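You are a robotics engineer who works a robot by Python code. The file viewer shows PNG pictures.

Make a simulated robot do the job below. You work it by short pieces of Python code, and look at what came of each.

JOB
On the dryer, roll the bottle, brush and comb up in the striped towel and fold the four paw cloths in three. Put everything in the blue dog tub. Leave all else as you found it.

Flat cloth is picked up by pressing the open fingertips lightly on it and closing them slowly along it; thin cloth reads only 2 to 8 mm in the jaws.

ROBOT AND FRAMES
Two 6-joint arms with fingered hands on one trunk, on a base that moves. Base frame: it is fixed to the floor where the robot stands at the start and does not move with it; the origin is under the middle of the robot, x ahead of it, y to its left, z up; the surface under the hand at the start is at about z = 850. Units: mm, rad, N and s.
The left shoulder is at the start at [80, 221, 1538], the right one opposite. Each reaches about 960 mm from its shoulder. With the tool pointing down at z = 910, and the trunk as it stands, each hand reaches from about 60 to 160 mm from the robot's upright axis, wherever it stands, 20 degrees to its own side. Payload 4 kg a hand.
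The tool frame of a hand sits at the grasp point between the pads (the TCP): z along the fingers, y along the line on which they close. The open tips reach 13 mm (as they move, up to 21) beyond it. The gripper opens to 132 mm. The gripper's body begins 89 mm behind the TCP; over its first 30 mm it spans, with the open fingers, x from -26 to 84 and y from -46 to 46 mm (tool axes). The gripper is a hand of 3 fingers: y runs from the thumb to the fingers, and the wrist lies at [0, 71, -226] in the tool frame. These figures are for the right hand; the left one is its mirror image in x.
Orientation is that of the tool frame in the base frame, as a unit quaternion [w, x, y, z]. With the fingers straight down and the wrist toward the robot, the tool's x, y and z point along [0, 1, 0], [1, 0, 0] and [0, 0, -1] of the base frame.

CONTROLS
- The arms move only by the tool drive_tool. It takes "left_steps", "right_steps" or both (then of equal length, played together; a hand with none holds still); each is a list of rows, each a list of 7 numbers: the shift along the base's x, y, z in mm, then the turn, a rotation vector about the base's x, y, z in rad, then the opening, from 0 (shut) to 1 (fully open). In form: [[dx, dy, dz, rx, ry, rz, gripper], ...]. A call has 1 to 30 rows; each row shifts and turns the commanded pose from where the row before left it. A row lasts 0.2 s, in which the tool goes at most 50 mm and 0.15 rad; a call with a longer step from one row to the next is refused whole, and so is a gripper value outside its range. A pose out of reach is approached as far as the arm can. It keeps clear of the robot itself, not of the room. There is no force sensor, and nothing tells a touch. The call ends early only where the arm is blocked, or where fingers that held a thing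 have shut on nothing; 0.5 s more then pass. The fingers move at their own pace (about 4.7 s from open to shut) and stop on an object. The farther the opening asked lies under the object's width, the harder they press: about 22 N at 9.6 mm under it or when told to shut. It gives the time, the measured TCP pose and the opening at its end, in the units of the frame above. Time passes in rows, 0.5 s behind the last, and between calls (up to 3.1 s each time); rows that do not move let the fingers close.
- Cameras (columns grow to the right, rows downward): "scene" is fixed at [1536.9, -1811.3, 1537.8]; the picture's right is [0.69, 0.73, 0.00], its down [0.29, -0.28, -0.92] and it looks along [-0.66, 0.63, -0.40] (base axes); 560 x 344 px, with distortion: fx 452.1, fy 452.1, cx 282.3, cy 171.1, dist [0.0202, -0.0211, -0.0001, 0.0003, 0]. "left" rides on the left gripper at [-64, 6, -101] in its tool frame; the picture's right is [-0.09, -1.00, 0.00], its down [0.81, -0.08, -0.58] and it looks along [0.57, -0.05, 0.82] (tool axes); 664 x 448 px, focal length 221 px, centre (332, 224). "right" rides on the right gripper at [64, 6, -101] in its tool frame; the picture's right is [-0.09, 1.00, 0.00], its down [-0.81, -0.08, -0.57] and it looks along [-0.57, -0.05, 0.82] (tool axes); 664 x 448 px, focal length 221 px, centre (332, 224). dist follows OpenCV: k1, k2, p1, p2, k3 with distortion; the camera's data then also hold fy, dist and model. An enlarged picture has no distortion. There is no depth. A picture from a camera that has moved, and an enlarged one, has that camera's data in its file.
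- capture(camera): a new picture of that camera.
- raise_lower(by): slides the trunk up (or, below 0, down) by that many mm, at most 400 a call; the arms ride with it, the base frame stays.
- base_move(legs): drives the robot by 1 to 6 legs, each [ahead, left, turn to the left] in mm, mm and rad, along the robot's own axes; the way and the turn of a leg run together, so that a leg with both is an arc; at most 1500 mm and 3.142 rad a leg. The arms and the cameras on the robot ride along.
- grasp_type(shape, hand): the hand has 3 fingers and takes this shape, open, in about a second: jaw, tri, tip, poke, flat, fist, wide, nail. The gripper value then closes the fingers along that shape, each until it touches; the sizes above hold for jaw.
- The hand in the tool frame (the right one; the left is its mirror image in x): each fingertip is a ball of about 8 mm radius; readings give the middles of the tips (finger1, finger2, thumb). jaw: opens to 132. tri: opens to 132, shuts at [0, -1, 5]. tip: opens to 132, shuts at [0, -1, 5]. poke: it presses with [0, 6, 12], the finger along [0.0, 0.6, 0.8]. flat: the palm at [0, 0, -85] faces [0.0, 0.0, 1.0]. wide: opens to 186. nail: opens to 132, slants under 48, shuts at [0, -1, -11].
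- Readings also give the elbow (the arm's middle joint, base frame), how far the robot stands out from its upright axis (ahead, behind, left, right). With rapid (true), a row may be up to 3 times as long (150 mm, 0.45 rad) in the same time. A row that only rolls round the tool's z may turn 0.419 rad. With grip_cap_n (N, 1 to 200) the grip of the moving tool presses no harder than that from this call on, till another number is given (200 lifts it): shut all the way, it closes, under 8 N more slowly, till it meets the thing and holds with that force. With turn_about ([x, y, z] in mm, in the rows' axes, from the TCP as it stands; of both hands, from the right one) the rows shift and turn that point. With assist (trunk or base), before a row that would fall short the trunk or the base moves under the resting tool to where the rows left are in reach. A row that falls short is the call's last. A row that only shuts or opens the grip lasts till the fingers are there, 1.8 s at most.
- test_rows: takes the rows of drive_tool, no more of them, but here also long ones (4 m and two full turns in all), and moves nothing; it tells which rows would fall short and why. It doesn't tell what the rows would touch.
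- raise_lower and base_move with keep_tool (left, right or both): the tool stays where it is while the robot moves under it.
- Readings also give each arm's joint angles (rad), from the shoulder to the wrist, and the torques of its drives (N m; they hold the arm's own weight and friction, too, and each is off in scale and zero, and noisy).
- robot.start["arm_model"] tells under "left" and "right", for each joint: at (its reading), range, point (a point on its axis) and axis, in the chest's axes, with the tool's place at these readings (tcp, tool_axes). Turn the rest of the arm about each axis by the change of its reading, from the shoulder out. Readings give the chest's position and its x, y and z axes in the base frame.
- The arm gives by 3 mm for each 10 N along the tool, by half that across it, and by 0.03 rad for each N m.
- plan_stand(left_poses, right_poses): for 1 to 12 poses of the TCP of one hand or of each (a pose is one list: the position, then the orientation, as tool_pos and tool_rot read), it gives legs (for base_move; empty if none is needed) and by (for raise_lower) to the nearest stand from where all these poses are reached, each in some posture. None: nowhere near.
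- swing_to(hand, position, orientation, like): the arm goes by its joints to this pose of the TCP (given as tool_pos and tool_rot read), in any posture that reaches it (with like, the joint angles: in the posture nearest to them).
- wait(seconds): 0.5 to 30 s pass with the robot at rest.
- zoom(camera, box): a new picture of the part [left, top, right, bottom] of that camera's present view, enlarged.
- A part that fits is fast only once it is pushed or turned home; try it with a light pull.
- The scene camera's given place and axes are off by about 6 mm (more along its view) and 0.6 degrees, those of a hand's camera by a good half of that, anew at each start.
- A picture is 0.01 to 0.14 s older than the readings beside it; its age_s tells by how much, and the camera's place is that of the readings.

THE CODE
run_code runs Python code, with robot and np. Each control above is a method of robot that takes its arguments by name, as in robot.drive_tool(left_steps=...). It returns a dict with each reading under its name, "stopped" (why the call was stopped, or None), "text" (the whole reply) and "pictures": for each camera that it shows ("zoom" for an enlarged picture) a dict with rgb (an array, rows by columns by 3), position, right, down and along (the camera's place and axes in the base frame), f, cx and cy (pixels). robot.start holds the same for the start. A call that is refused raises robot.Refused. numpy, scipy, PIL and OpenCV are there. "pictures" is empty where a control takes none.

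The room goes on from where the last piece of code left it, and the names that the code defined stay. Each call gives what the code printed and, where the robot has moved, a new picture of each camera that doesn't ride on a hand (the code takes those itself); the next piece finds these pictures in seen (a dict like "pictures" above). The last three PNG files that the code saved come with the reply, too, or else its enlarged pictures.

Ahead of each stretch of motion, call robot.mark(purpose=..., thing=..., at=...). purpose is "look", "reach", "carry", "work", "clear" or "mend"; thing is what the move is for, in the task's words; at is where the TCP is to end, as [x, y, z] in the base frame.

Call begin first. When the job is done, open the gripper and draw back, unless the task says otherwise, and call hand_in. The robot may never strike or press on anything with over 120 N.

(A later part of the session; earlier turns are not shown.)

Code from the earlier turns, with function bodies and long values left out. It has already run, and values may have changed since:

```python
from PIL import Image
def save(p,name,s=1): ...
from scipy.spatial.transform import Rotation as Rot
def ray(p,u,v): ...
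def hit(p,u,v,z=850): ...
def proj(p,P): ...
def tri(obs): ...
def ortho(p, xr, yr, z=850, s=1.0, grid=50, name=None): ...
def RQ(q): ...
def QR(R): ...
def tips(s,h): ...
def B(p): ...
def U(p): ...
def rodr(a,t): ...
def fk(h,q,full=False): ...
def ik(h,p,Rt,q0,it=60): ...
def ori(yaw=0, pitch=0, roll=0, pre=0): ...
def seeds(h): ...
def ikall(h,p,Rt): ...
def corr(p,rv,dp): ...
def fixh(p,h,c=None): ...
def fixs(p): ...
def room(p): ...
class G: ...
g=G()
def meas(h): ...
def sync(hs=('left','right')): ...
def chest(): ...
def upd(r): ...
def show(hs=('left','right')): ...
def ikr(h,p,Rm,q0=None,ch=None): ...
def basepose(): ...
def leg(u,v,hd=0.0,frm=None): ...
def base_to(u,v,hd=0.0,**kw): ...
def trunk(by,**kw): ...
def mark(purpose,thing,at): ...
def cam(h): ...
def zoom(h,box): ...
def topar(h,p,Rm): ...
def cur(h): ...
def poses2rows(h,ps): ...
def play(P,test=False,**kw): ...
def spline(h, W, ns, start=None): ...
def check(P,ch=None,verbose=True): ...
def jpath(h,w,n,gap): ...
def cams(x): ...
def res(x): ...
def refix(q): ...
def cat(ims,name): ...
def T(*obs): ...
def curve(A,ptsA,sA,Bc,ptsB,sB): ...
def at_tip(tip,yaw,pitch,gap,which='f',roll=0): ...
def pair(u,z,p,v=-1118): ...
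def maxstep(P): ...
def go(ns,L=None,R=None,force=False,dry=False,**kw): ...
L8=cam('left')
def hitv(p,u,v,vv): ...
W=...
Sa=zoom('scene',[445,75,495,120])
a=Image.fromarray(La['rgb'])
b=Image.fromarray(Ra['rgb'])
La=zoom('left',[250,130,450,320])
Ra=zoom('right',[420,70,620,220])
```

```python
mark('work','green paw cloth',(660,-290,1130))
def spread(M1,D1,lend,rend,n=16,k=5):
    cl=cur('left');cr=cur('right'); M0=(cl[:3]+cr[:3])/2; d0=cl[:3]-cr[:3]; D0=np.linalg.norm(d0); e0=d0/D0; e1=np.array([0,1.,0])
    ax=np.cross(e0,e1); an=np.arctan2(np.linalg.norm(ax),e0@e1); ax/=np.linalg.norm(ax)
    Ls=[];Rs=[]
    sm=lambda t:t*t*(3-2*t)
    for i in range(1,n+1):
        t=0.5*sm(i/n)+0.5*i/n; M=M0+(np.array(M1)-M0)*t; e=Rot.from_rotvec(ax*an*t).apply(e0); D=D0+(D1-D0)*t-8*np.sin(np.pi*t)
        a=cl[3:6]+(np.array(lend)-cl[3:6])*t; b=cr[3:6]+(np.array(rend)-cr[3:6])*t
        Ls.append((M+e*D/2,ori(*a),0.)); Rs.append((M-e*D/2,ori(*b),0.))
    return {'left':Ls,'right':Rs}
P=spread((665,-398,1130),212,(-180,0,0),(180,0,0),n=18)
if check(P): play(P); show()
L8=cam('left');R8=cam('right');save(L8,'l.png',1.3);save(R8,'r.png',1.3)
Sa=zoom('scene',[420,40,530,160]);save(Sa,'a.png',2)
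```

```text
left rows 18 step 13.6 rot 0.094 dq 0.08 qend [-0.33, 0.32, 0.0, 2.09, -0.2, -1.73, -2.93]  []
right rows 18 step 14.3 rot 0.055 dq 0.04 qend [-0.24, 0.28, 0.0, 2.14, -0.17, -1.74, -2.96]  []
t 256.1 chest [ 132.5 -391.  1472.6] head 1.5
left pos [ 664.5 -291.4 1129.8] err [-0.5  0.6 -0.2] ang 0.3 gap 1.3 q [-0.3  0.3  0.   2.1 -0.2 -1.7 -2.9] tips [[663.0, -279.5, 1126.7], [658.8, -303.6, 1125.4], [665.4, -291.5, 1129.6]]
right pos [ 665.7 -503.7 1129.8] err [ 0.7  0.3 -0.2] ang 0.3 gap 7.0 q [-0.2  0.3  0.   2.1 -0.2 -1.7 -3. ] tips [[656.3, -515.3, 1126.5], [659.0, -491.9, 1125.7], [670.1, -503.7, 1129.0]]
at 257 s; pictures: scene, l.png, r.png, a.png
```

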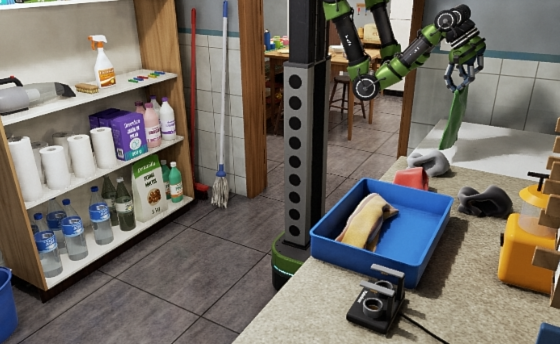

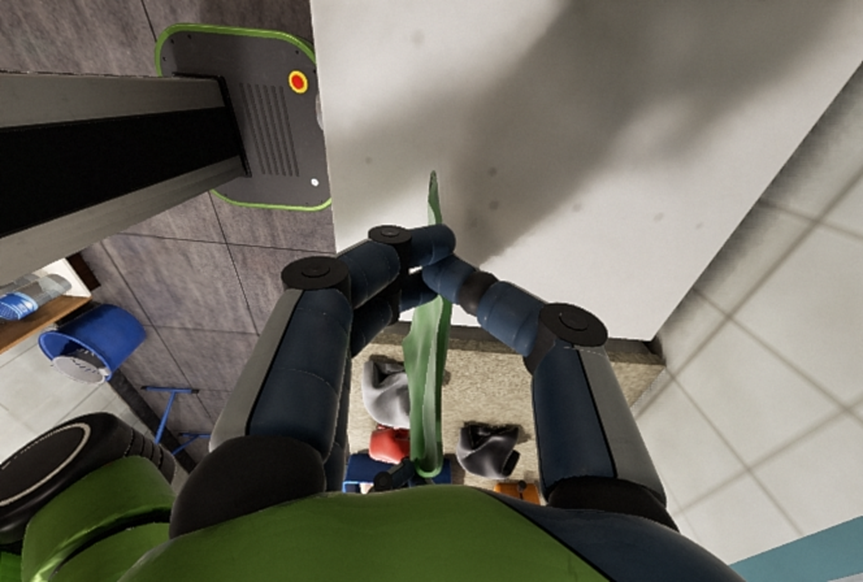

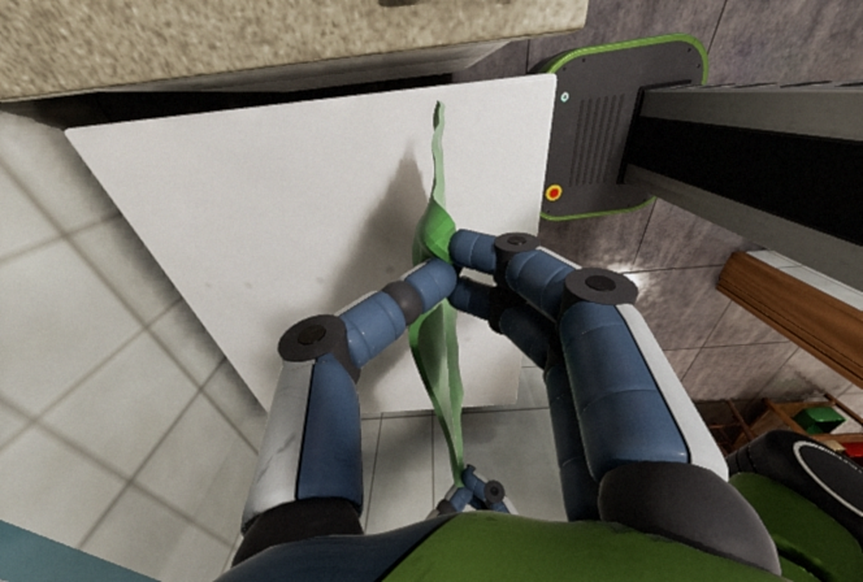

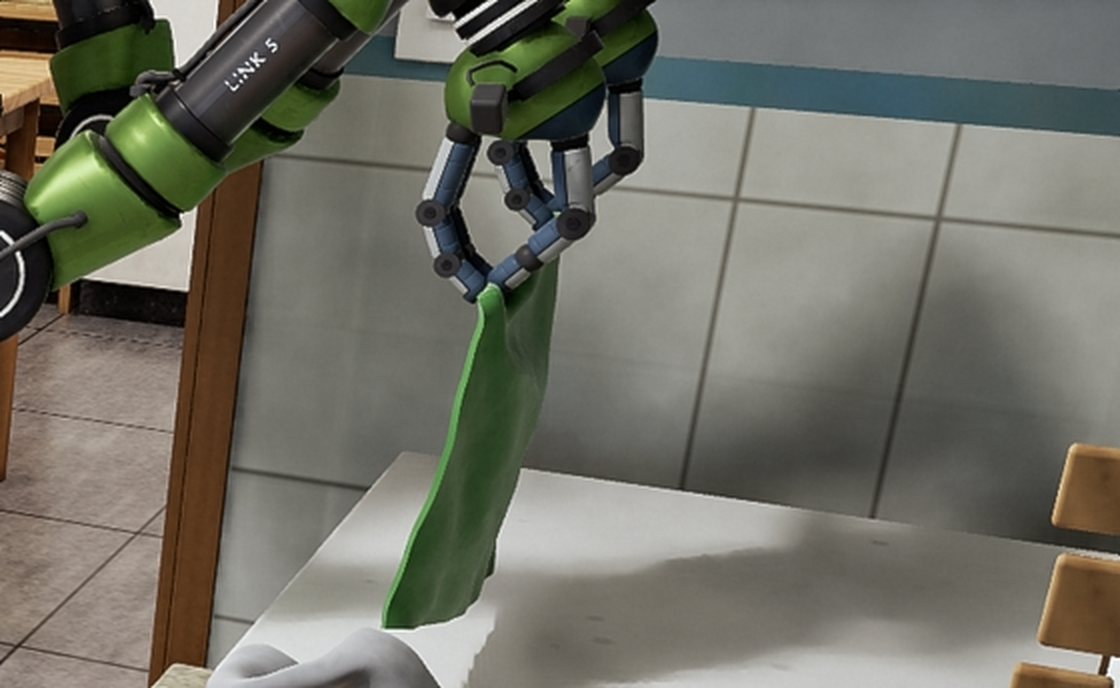

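```python
L8=cam('left');R8=cam('right');Sa=zoom('scene',[430,70,490,160])
La=zoom('left',[270,110,400,380]);Ra=zoom('right',[270,60,400,400])
save(La,'l.png',1.8);save(Ra,'r.png',1.8);save(Sa,'a.png',2.2)
```

```text
at 259 s; pictures: l.png, r.png, a.png
```

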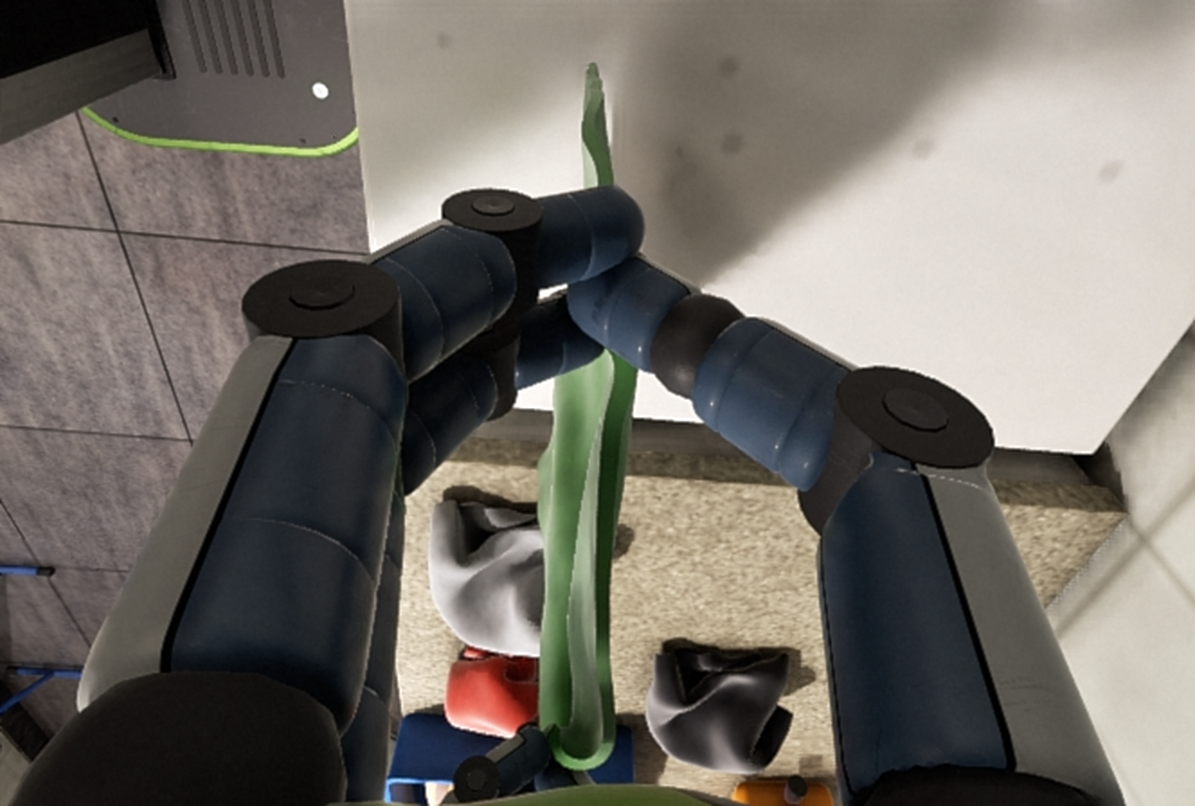

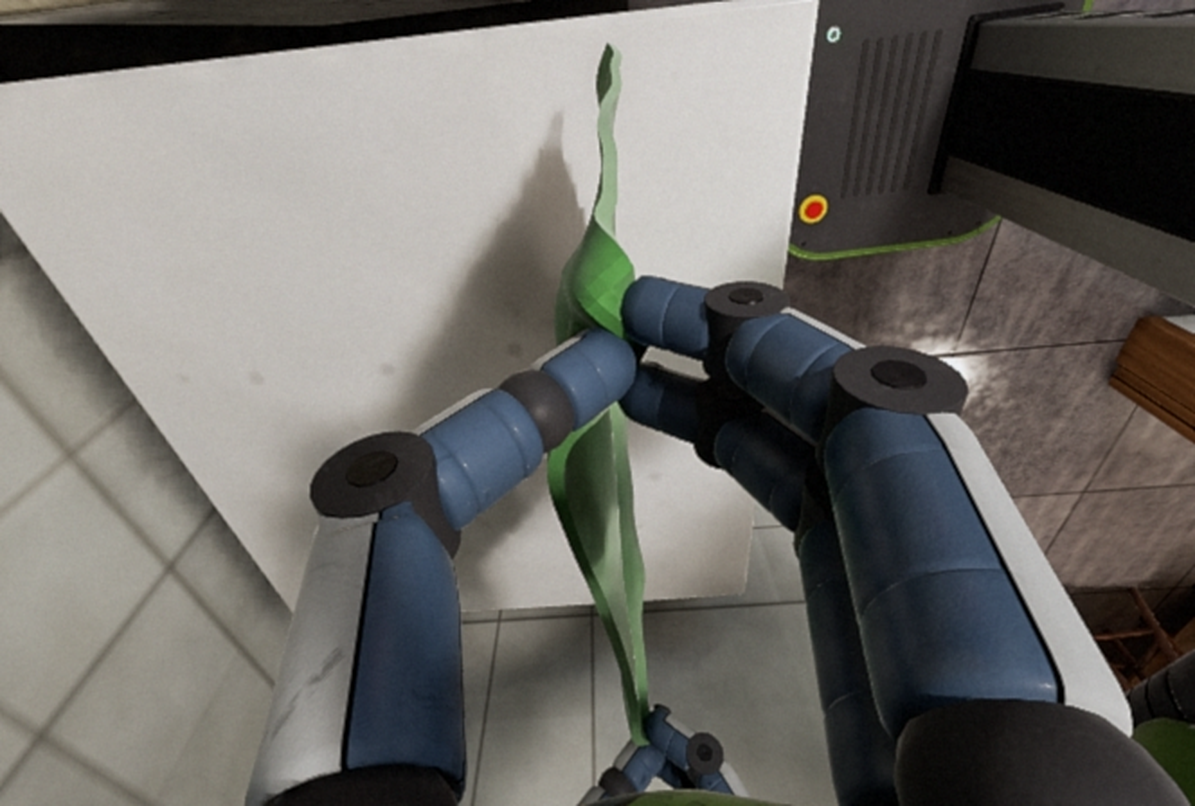

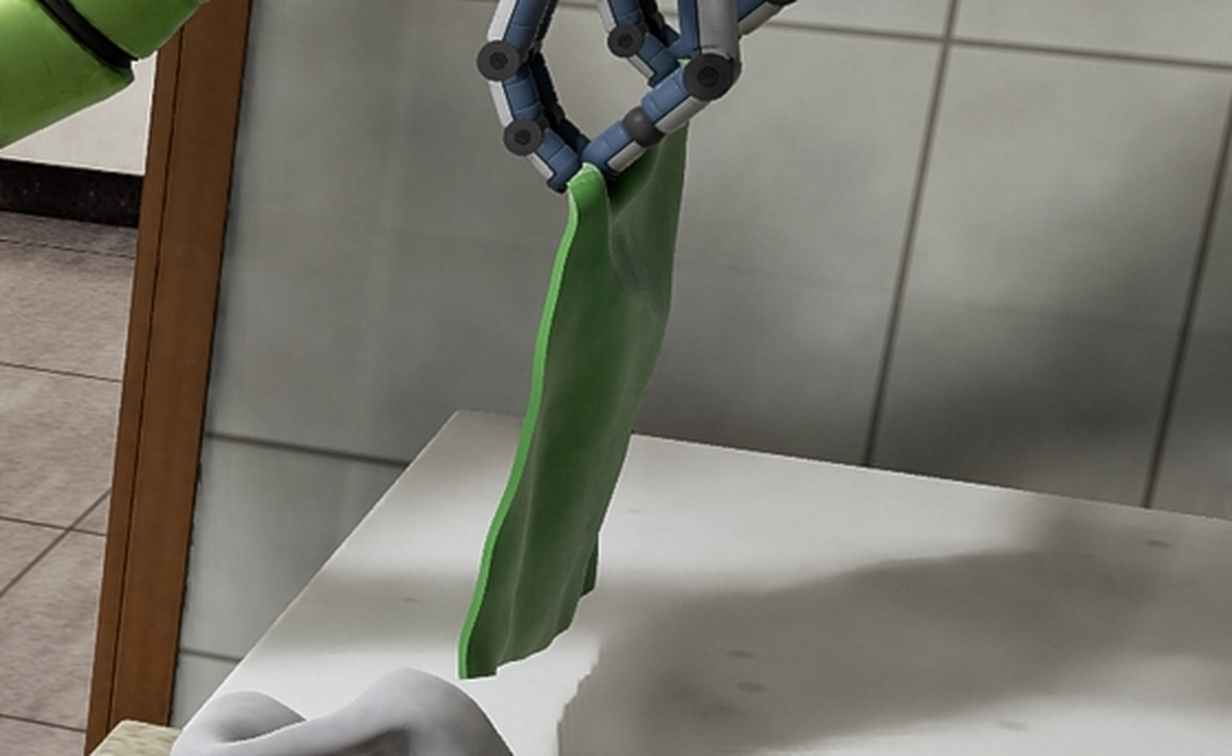

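```python
print('BR',T((Ra,609,46,1.8),(Sa,463,677,2.2)),'BL',T((La,592,65,1.8),(Sa,594,592,2.2)))
print('TR',T((Ra,598,222,1.8),(Sa,572,200,2.2)))
```

```text
BR [ 654.5 -558.4  910.6    0.8] BL [ 663.4 -309.3  870.3    2.5]
TR [ 666.1 -532.9 1119.1    1.1]
at 259 s; pictures: none, as the robot has not moved
```

```python
LW=[[560,-278,1125,-180,12],[512,-277,1078,-180,15],[590,-277,1052,-180,0],[655,-277,995,-180,-12],[700,-277,945,-180,-20]]
RW=[[560,-488,1095,180,12],[512,-486,1041,180,15],[582,-486,1016,180,0],[641,-486,961,180,-12],[680,-486,914,180,-20]]
go([7,5,5,4,4],L=LW,R=RW,dry=True)
mark('work','green paw cloth',(585,-277,872))
go([7,5,5,4,4],L=LW,R=RW); show()
L8=cam('left');R8=cam('right');save(L8,'l.png',1.3);save(R8,'r.png',1.3)
Sa=zoom('scene',[400,100,500,180]);save(Sa,'a.png',2)
```

```text
left rows 25 step 23.2 rot 0.069 dq 0.13 qend [-0.24, 0.39, 0.0, 1.41, -0.07, -1.46, -2.93]  []
right rows 25 step 21.8 rot 0.069 dq 0.12 qend [-0.23, 0.31, 0.0, 1.44, -0.09, -1.41, -2.89]  []
t 264.2 chest [ 133.3 -390.7 1472.6] head 1.5
left pos [ 700. -276.  945.] err [-0.  1. -0.] ang 0.2 gap 1.1 q [-0.2  0.4  0.   1.4 -0.1 -1.5 -2.9] tips [[697.5, -264.0, 942.6], [693.0, -288.1, 942.8], [700.8, -276.1, 944.5]]
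right pos [ 679.8 -485.2  913.8] err [-0.2  0.8 -0.2] ang 0.3 gap 5.1 q [-0.2  0.3  0.   1.5 -0.1 -1.4 -2.9] tips [[670.0, -497.8, 912.5], [676.5, -473.1, 913.4], [683.0, -485.0, 913.2]]
at 264 s; pictures: scene, l.png, r.png, a.png
```

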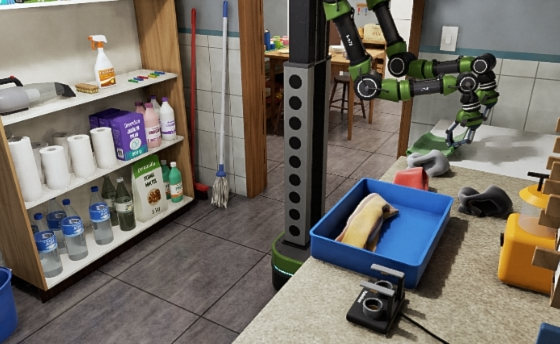

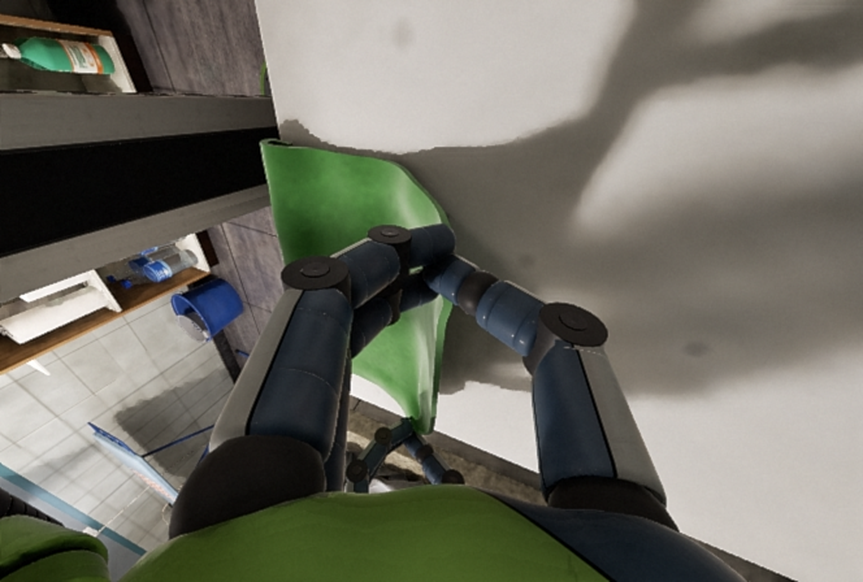

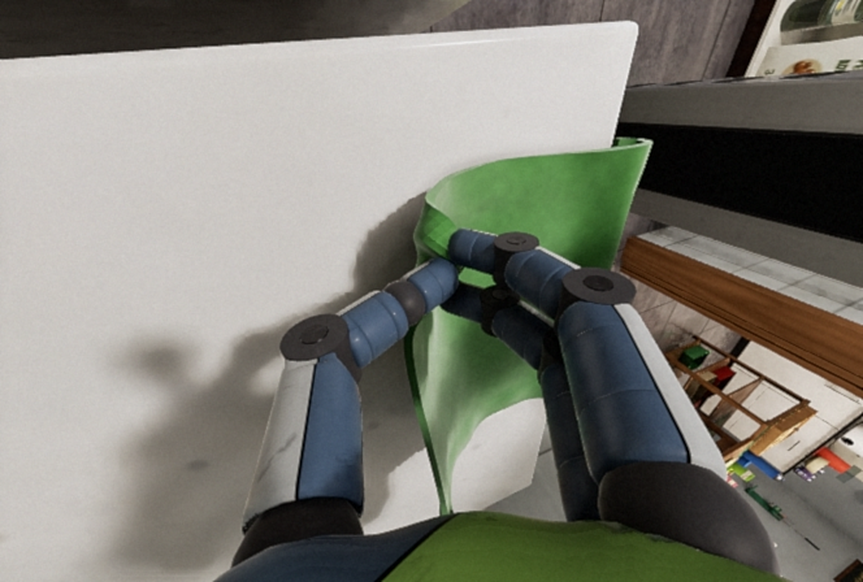

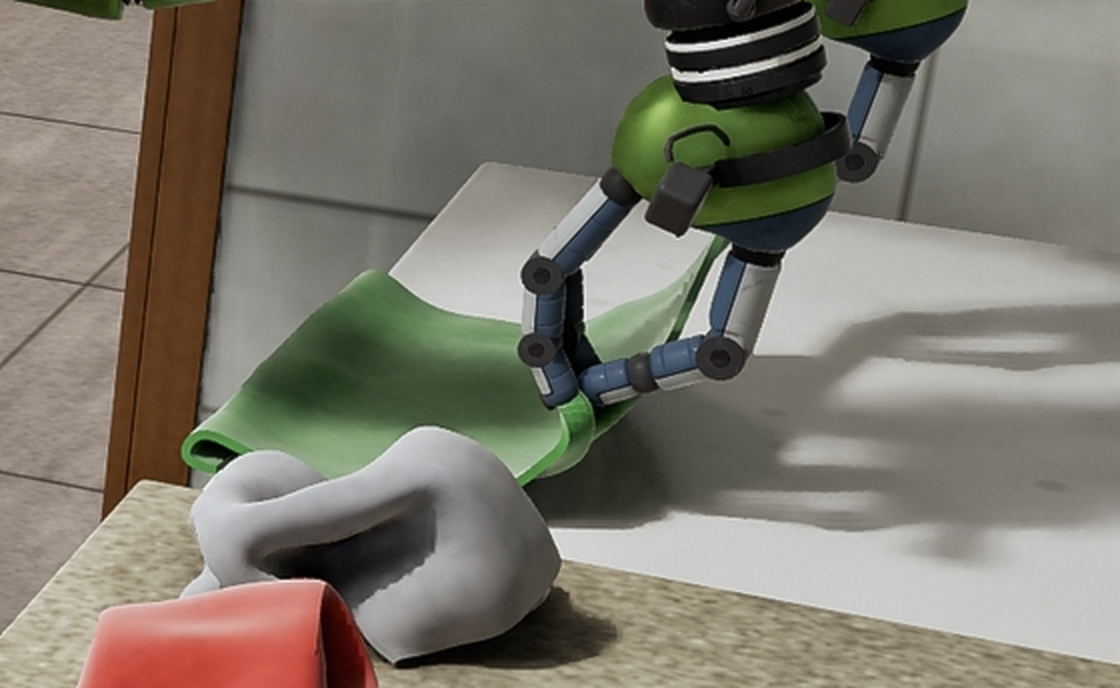

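```python
mark('mend','green paw cloth',(500,-277,1082))
LW=[[650,-277,1005,-180,-10],[570,-277,1070,-180,5],[498,-277,1084,-180,18]]
RW=[[637,-486,971,180,-10],[564,-486,1034,180,5],[498,-486,1047,180,18]]
go([4,4,6],L=LW,R=RW); show()
L8=cam('left');R8=cam('right');save(L8,'l.png',1.3);save(R8,'r.png',1.3)
Sa=zoom('scene',[380,70,480,180]);save(Sa,'a.png',2)
```

```text
left rows 14 step 29.6 rot 0.071 dq 0.14 qend [-0.63, -0.4, 0.0, 2.57, -0.52, -1.3, -2.64] BAD [(13, 5, np.float64(0.01))]
Traceback (most recent call last):
  File "code85", line 5, in <module>
    go([4,4,6],L=LW,R=RW); show()
    ~~^^^^^^^^^^^^^^^^^^^
  File "code72", line 20, in go
    if not ok and not force: raise RuntimeError('path not feasible')
                             ^^^^^^^^^^^^^^^^^^^^^^^^^^^^^^^^^^^^^^^
RuntimeError: path not feasible
at 264 s; pictures: none, as the robot has not moved
```

```python
LW=[[650,-277,1005,-180,-10],[570,-277,1068,-180,0],[502,-277,1080,-180,8]]
RW=[[637,-486,971,180,-10],[564,-486,1032,180,0],[502,-486,1043,180,8]]
go([4,4,6],L=LW,R=RW); show()
L8=cam('left');R8=cam('right');save(L8,'l.png',1.3);save(R8,'r.png',1.3)
Sa=zoom('scene',[380,70,480,180]);save(Sa,'a.png',2)
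```

```text
t 267.7 chest [ 130.4 -390.8 1472.6] head 1.5
left pos [ 501.6 -276.2 1080.4] err [-0.4  0.8  0.4] ang 0.5 gap 1.1 q [-0.5 -0.3  0.   2.5 -0.4 -1.5 -2.8] tips [[500.5, -264.2, 1077.1], [496.5, -288.3, 1075.2], [502.5, -276.3, 1080.3]]
right pos [ 502.5 -485.5 1042.8] err [ 0.5  0.5 -0.2] ang 0.2 gap 0.7 q [-0.6 -0.3  0.   2.5 -0.4 -1.4 -2.6] tips [[498.3, -497.1, 1037.7], [498.1, -473.6, 1037.8], [505.9, -484.7, 1042.4]]
at 268 s; pictures: scene, l.png, r.png, a.png
```

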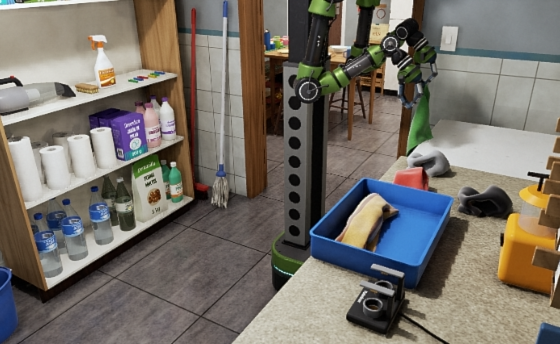

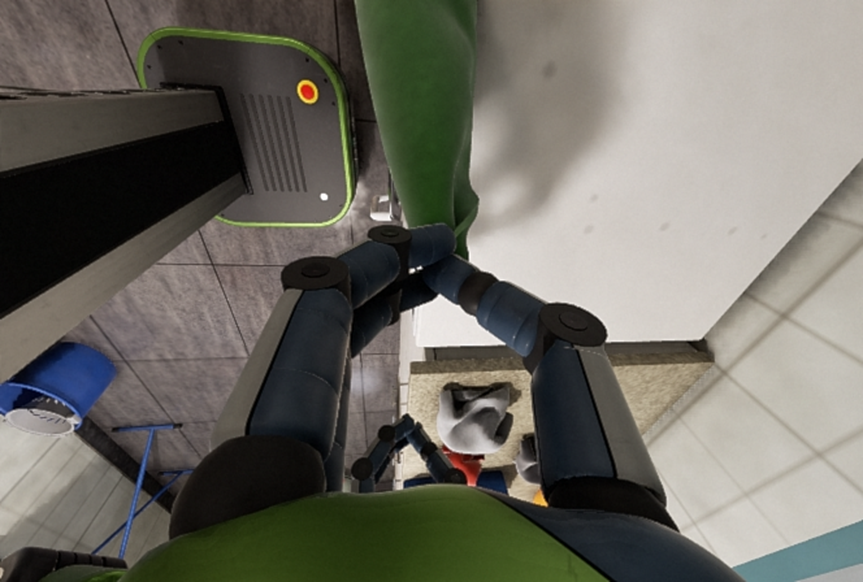

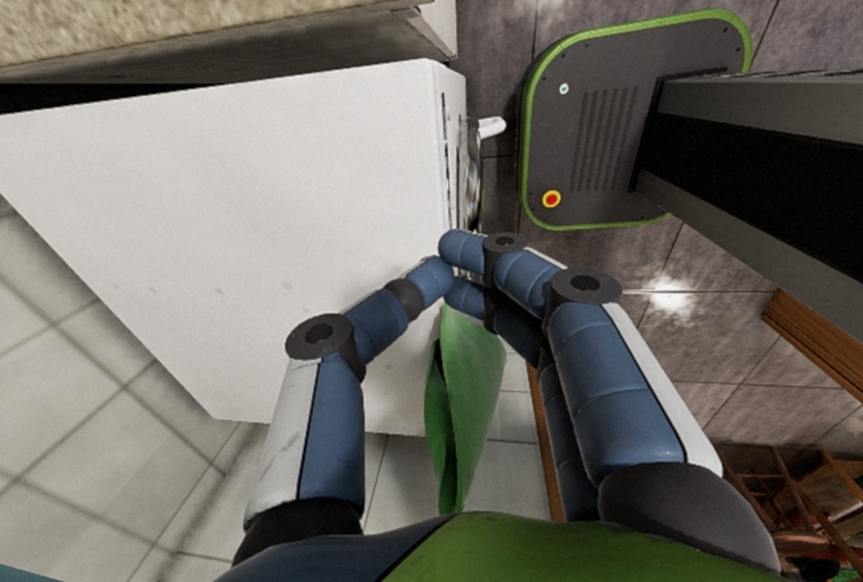

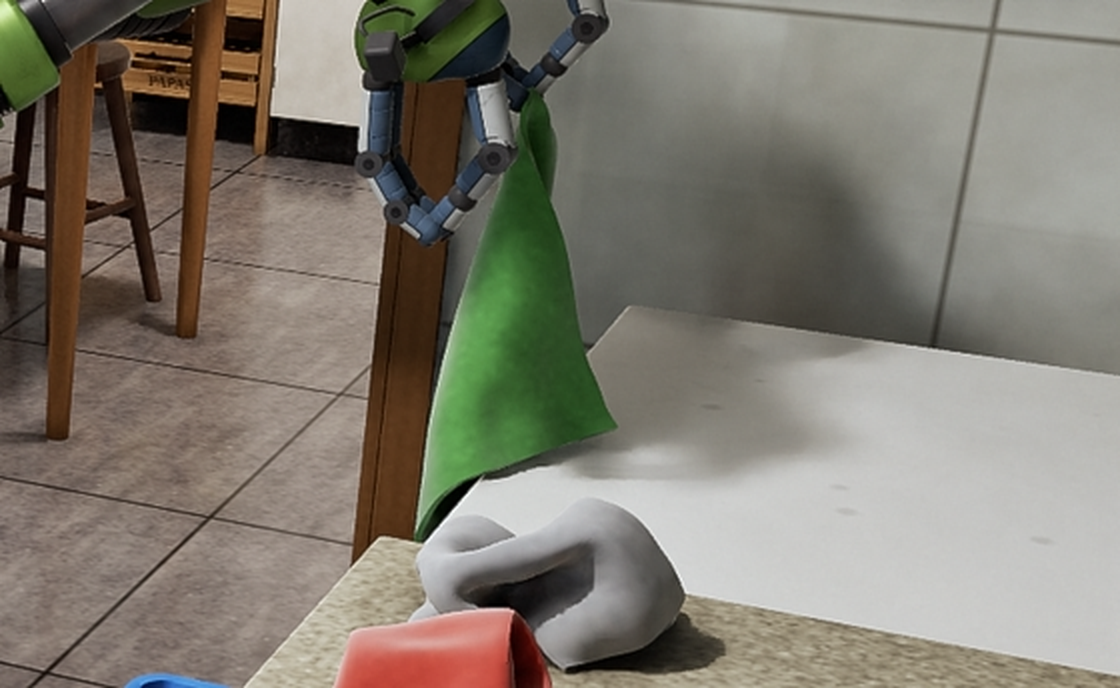

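```python
mark('mend','green paw cloth',(700,-330,1290))
LW=[[560,-280,1170,-180,22],[640,-300,1270,-177,38],[720,-310,1295,-175,42]]
RW=[[540,-500,1070,178,5,15,20],[610,-500,1095,178,0,45,36],[680,-480,1085,180,0,75,44]]
go([6,5,7],L=LW,R=RW,dry=True)
go([6,5,7],L=LW,R=RW); show()
upd(robot.wait(seconds=3))
L8=cam('left');R8=cam('right');save(L8,'l.png',1.5);save(R8,'r.png',1.5)
Sa=zoom('scene',[410,20,520,150]);save(Sa,'a.png',2.2)
```

```text
left rows 18 step 30.1 rot 0.068 dq 0.06 qend [-0.47, 0.33, 0.0, 2.33, -0.51, -1.29, -2.85] BAD [(3, 6, np.float64(0.02)), (4, 10, np.float64(0.03)), (5, 13, np.float64(0.04)), (6, 14, np.float64(0.04)), (7, 13, np.float64(0.03)), (8, 7, np.float64(0.02))]
right rows 18 step 17.0 rot 0.121 dq 0.15 qend [0.25, 0.07, 0.0, 1.73, 1.24, -1.15, -2.96]  []
left rows 18 step 30.1 rot 0.068 dq 0.06 qend [-0.47, 0.33, 0.0, 2.33, -0.51, -1.29, -2.85] BAD [(3, 6, np.float64(0.02)), (4, 10, np.float64(0.03)), (5, 13, np.float64(0.04)), (6, 14, np.float64(0.04)), (7, 13, np.float64(0.03)), (8, 7, np.float64(0.02))]
Traceback (most recent call last):
  File "code87", line 6, in <module>
    go([6,5,7],L=LW,R=RW); show()
    ~~^^^^^^^^^^^^^^^^^^^
  File "code72", line 20, in go
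    if not ok and not force: raise RuntimeError('path not feasible')
                             ^^^^^^^^^^^^^^^^^^^^^^^^^^^^^^^^^^^^^^^
RuntimeError: path not feasible
at 268 s; pictures: none, as the robot has not moved
```

```python
LW=[[590,-282,1160,-180,17],[670,-300,1255,-177,34],[725,-310,1295,-175,42]]
go([6,5,7],L=LW,R=RW); show()
upd(robot.wait(seconds=3))
L8=cam('left');R8=cam('right');save(L8,'l.png',1.5);save(R8,'r.png',1.5)
Sa=zoom('scene',[410,20,520,150]);save(Sa,'a.png',2.2)
```

```text
t 275.9 chest [ 132.  -391.6 1472.6] head 1.5
left pos [ 725.  -309.7 1295.4] err [0.  0.3 0.4] ang 0.4 gap 0.0 q [-0.5  0.3  0.   2.3 -0.5 -1.3 -2.9] tips [[725.3, -297.9, 1291.4], [724.5, -322.3, 1289.0], [725.8, -309.8, 1295.9]]
right pos [ 680.6 -479.9 1084.8] err [ 0.6  0.1 -0.2] ang 0.2 gap 42.9 q [ 0.2  0.1  0.   1.7  1.2 -1.2 -3. ] tips [[650.9, -477.8, 1071.6], [649.9, -471.8, 1094.6], [711.7, -476.4, 1084.0]]
at 280 s; pictures: scene, l.png, r.png, a.png
```

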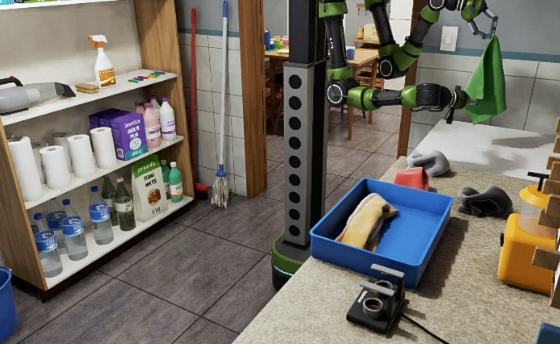

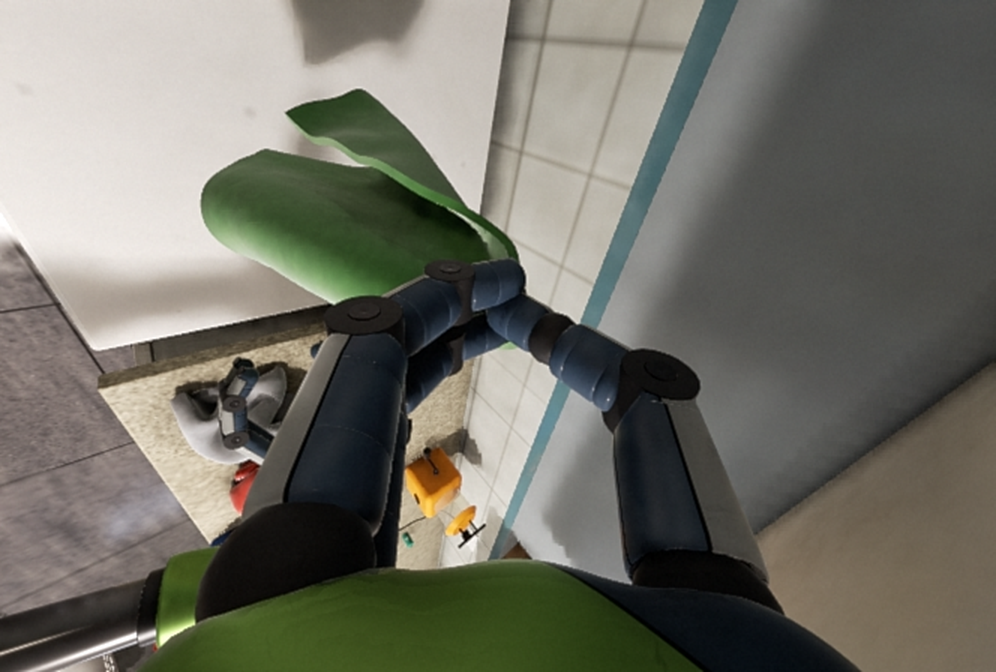

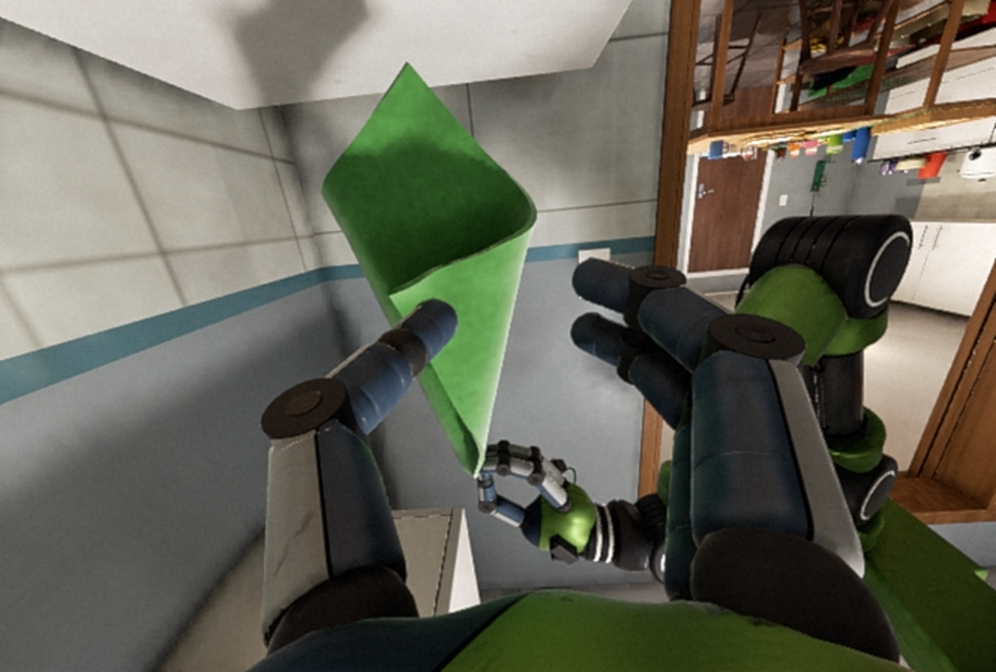

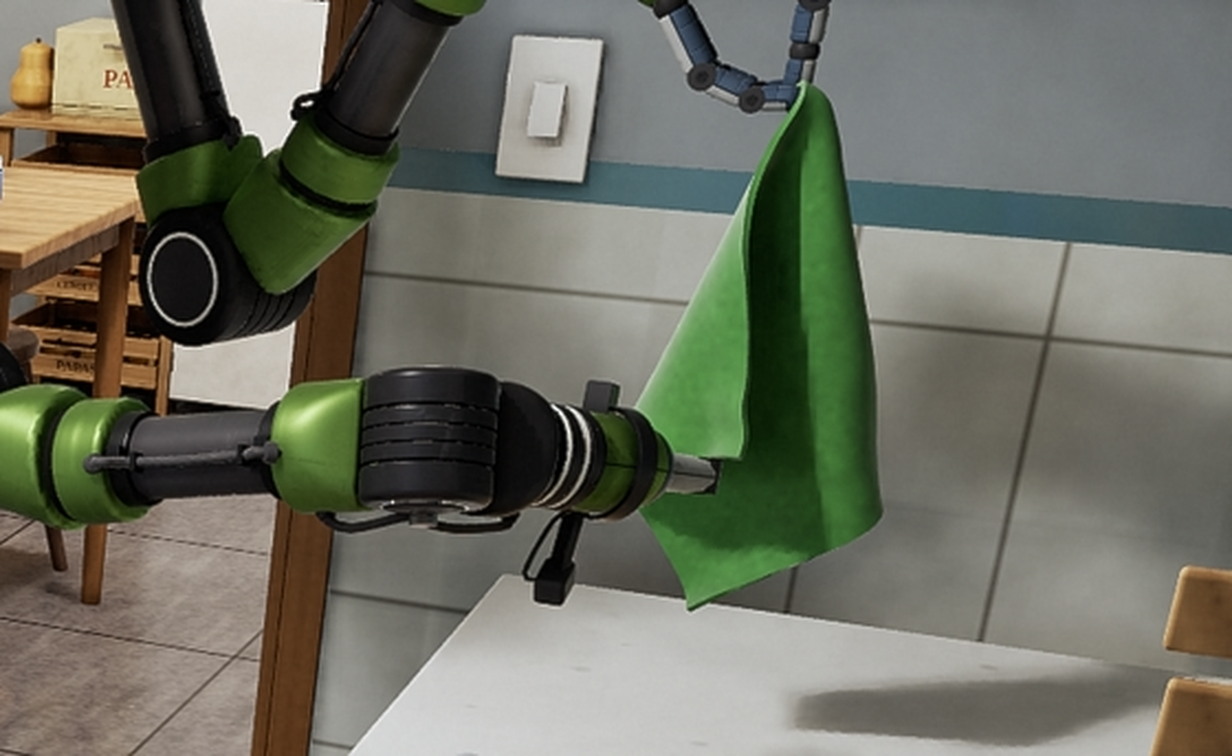

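```python
print('corner1',T((R8,391,291,1.5),(Sa,741,457,2.2)))
print('bottom',T((R8,407,62,1.5),(Sa,690,609,2.2)),T((R8,407,62,1.5),(L8,268,149,1.5)))
A=meas('left')[0]
o,d=ray(L8,287/1.5,112/1.5)
for t in range(250,360,15):
    X=o+t*d; print('  ',X.round(0),round(np.linalg.norm(X-A)),(proj(Sa,X)*2.2).round(0),(proj(R8,X)*1.5).round(0))
curve(R8,[(420,275),(450,262),(490,248),(525,230)],1.5,Sa,[(741,457),(715,461),(670,455),(640,440),(620,425)],2.2)
curve(R8,[(405,320),(420,370),(445,410)],1.5,Sa,[(741,457),(746,400),(744,300),(746,220),(760,160),(790,110)],2.2);
```

```text
corner1 [ 744.7 -419.5 1082.7    2.1]
bottom [ 725.1 -388.3  970.9    0.7] [ 733.3 -326.7  946.3    4.8]
   [ 705. -273. 1123.] 178 [725. 343.] [488. 296.]
   [ 709. -275. 1108.] 191 [727. 365.] [482. 283.]
   [ 712. -277. 1094.] 205 [729. 387.] [477. 268.]
   [ 716. -278. 1079.] 218 [730. 410.] [471. 253.]
   [ 720. -280. 1065.] 232 [732. 432.] [465. 238.]
   [ 723. -281. 1050.] 246 [734. 454.] [459. 222.]
   [ 727. -283. 1036.] 261 [736. 476.] [452. 205.]
   [ 731. -285. 1022.] 275 [738. 498.] [445. 187.]
(420, 275) [[734.4, -399.1, 1077.1]]
(450, 262) [[717.2, -389.9, 1072.3]]
(490, 248) [[692.9, -369.7, 1068.0]]
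(525, 230) [[666.3, -315.1, 1061.4]]
(405, 320) [[742.0, -418.6, 1098.4]]
(420, 370) [[738.7, -419.5, 1129.5]]
(445, 410) [[730.8, -409.1, 1164.5]]
at 280 s; pictures: none, as the robot has not moved
```

```python
Ra=zoom('right',[200,120,400,300]);Sa=zoom('scene',[455,70,505,115]);save(Ra,'r.png',1.6);save(Sa,'a.png',1.8)
for o in [(180,0,75),(180,-15,75),(175,-15,70),(170,-20,70)]:
    q,e,a=ikr('right',(735,-405,1094),ori(*o),q0=g.s['right_joint angles']); print(o,q.round(2).tolist(),round(e,1),round(a,3))
```

```text
(180, 0, 75) [0.06, 0.19, 0.0, 1.61, 1.16, -0.98, -2.88] 0.0 0.0
(180, -15, 75) [0.07, 0.36, 0.0, 1.38, 1.25, -1.23, -2.98] 0.0 0.0
(175, -15, 70) [0.06, 0.37, 0.0, 1.44, 1.08, -1.27, -2.83] 0.0 0.0
(170, -20, 70) [0.05, 0.43, 0.0, 1.36, 1.05, -1.36, -2.78] 0.0 0.0
at 283 s; pictures: r.png, a.png
```

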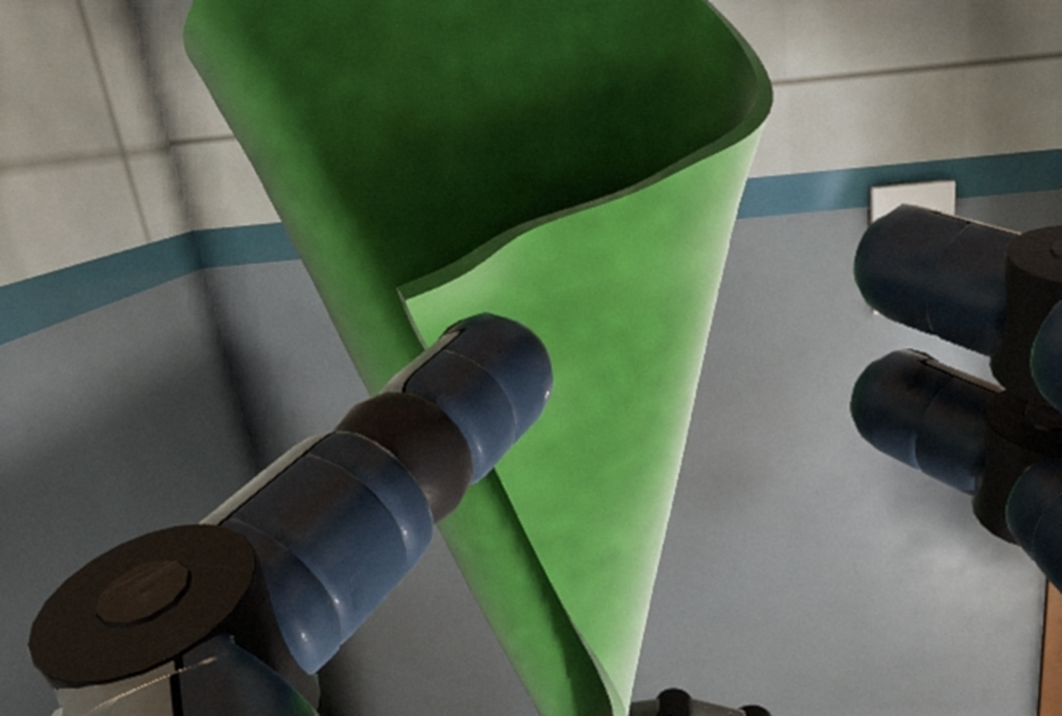

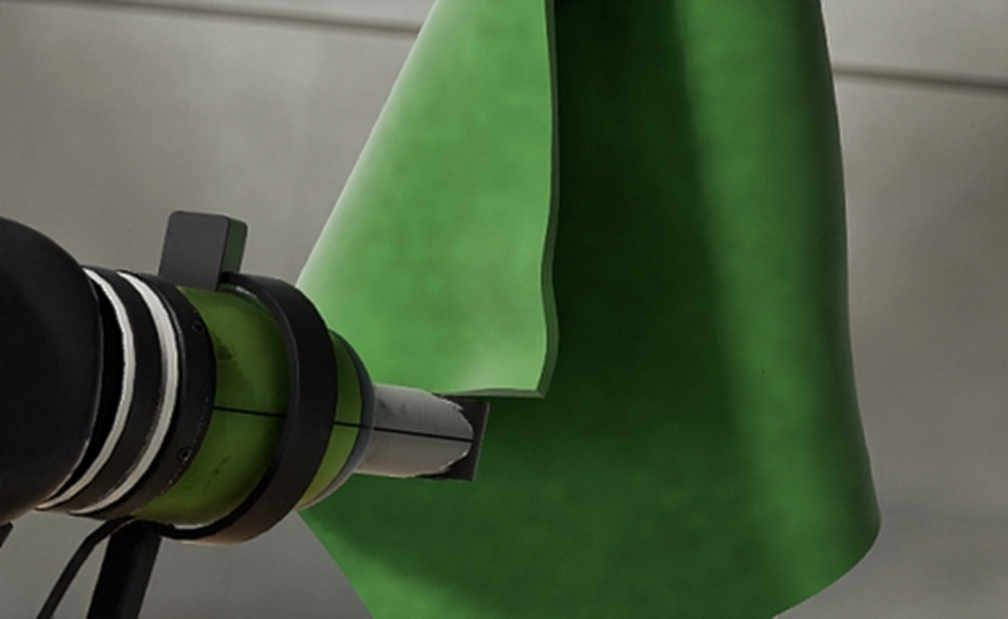

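```python
c=T((Ra,402,292,1.6),(Sa,541,394,1.8)); print(c)
curve(Ra,[(460,268),(520,232),(580,212)],1.6,Sa,[(541,394),(500,392),(440,396),(380,392),(330,380)],1.8)
tip=c[:3]+np.array([-10,18,17]); o=(176,-18,72); zt=ori(*o)[:,2]; print(zt)
p=tip-5*zt
mark('reach','green paw cloth',p)
go([6,5],R=[list(p-50*zt)+list(o)+[44],list(p)+list(o)+[42]]); show(['right'])
Ra=zoom('right',[220,130,420,320]);save(Ra,'r.png',1.6)
Sa=zoom('scene',[455,70,505,115]);save(Sa,'a.png',1.8)
```

```text
[ 743.8 -410.7 1082.4    0.6]
(460, 268) [[731.2, -406.3, 1079.6]]
(520, 232) [[719.2, -395.4, 1074.5]]
(580, 212) [[705.8, -389.6, 1072.0]]
[-0.3  0.9 -0.3]
t 285.9 chest [ 132.8 -391.3 1472.6] head 1.5
right pos [ 735.5 -397.2 1100.9] err [0.2 0.1 0. ] ang 0.1 gap 42.2 q [ 0.   0.4  0.   1.4  1.1 -1.3 -2.9] tips [[705.8, -404.2, 1093.2], [707.2, -396.3, 1115.6], [763.9, -385.4, 1094.9]]
at 286 s; pictures: scene, r.png, a.png
```

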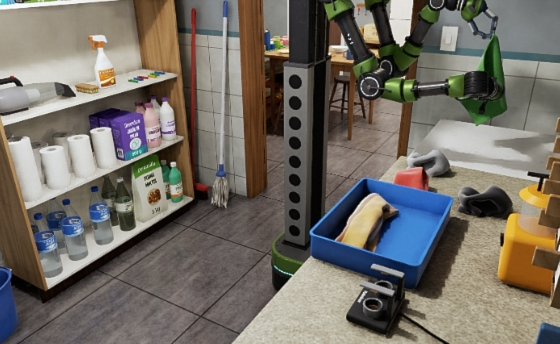

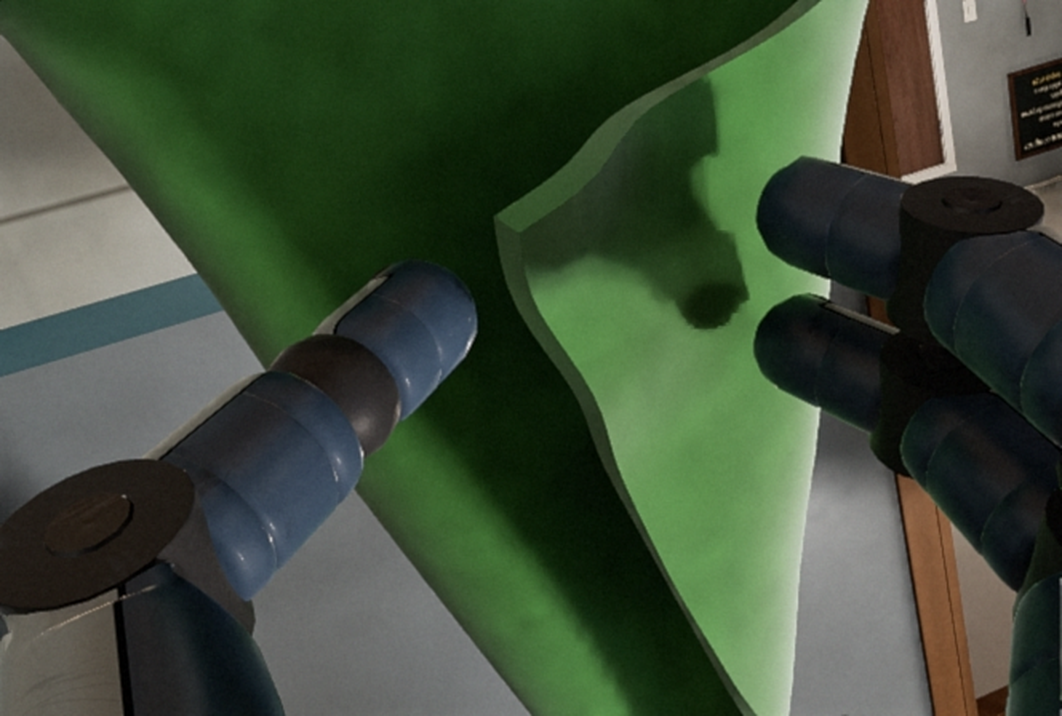

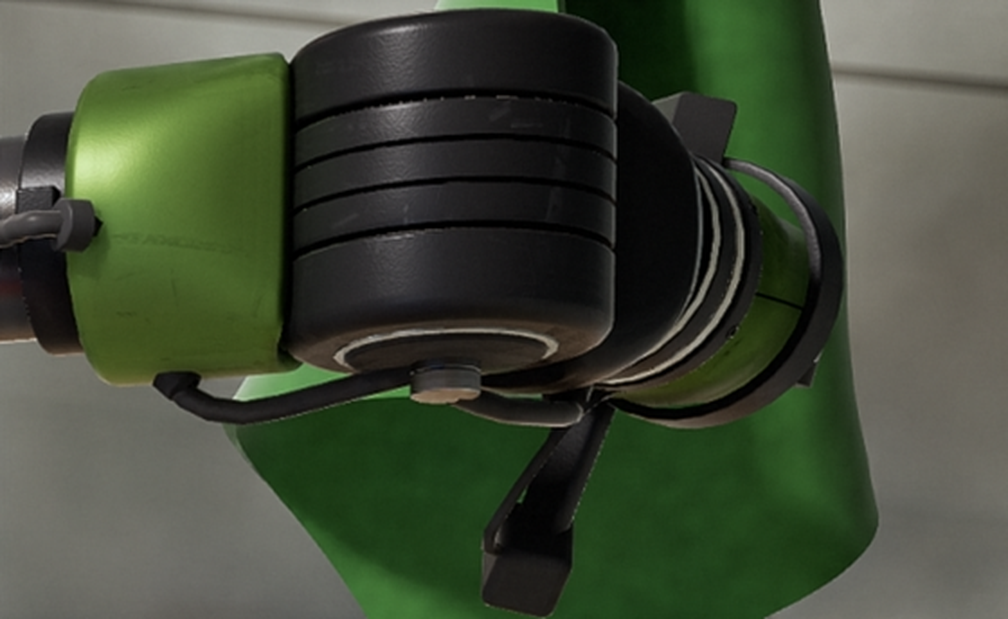

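```python
go([8,2],R=[[None,None,None,None,None,None,0],[]],grip_cap_n=12); show(['right'])
mark('work','green paw cloth',(585,-275,1135))
P=spread((585,-387,1130),220,(-180,0,0),(180,0,0),n=18)
if check(P): play(P); show()
L8=cam('left');R8=cam('right');save(L8,'l.png',1.3);save(R8,'r.png',1.3)
Sa=zoom('scene',[400,50,500,170]);save(Sa,'a.png',2.2)
```

```text
t 289.5 chest [ 132.9 -391.3 1472.6] head 1.5
right pos [ 735.6 -397.2 1100.9] err [0.3 0.  0. ] ang 0.1 gap 8.8 q [ 0.   0.4  0.   1.4  1.1 -1.3 -2.9] tips [[726.2, -400.5, 1089.6], [726.0, -392.4, 1112.6], [742.7, -393.9, 1099.6]]
left rows 18 step 15.3 rot 0.051 dq 0.04 qend [-0.36, 0.15, 0.0, 2.34, -0.22, -1.81, -2.93]  []
right rows 18 step 12.8 rot 0.089 dq 0.09 qend [-0.33, 0.12, 0.0, 2.37, -0.24, -1.82, -2.92]  []
t 293.9 chest [ 131.8 -390.9 1472.6] head 1.5
left pos [ 584.5 -276.1 1130.1] err [-0.5  0.9  0.1] ang 0.2 gap 0.0 q [-0.4  0.1  0.   2.4 -0.2 -1.8 -2.9] tips [[583.0, -264.1, 1127.0], [579.4, -288.3, 1126.6], [585.4, -276.2, 1129.9]]
right pos [ 585.5 -496.7 1130. ] err [ 0.5  0.3 -0. ] ang 0.4 gap 6.4 q [-0.3  0.1  0.   2.4 -0.2 -1.8 -2.9] tips [[578.6, -508.5, 1125.8], [577.4, -484.9, 1125.9], [593.6, -496.3, 1128.0]]
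at 295 s; pictures: scene, l.png, r.png, a.png
```

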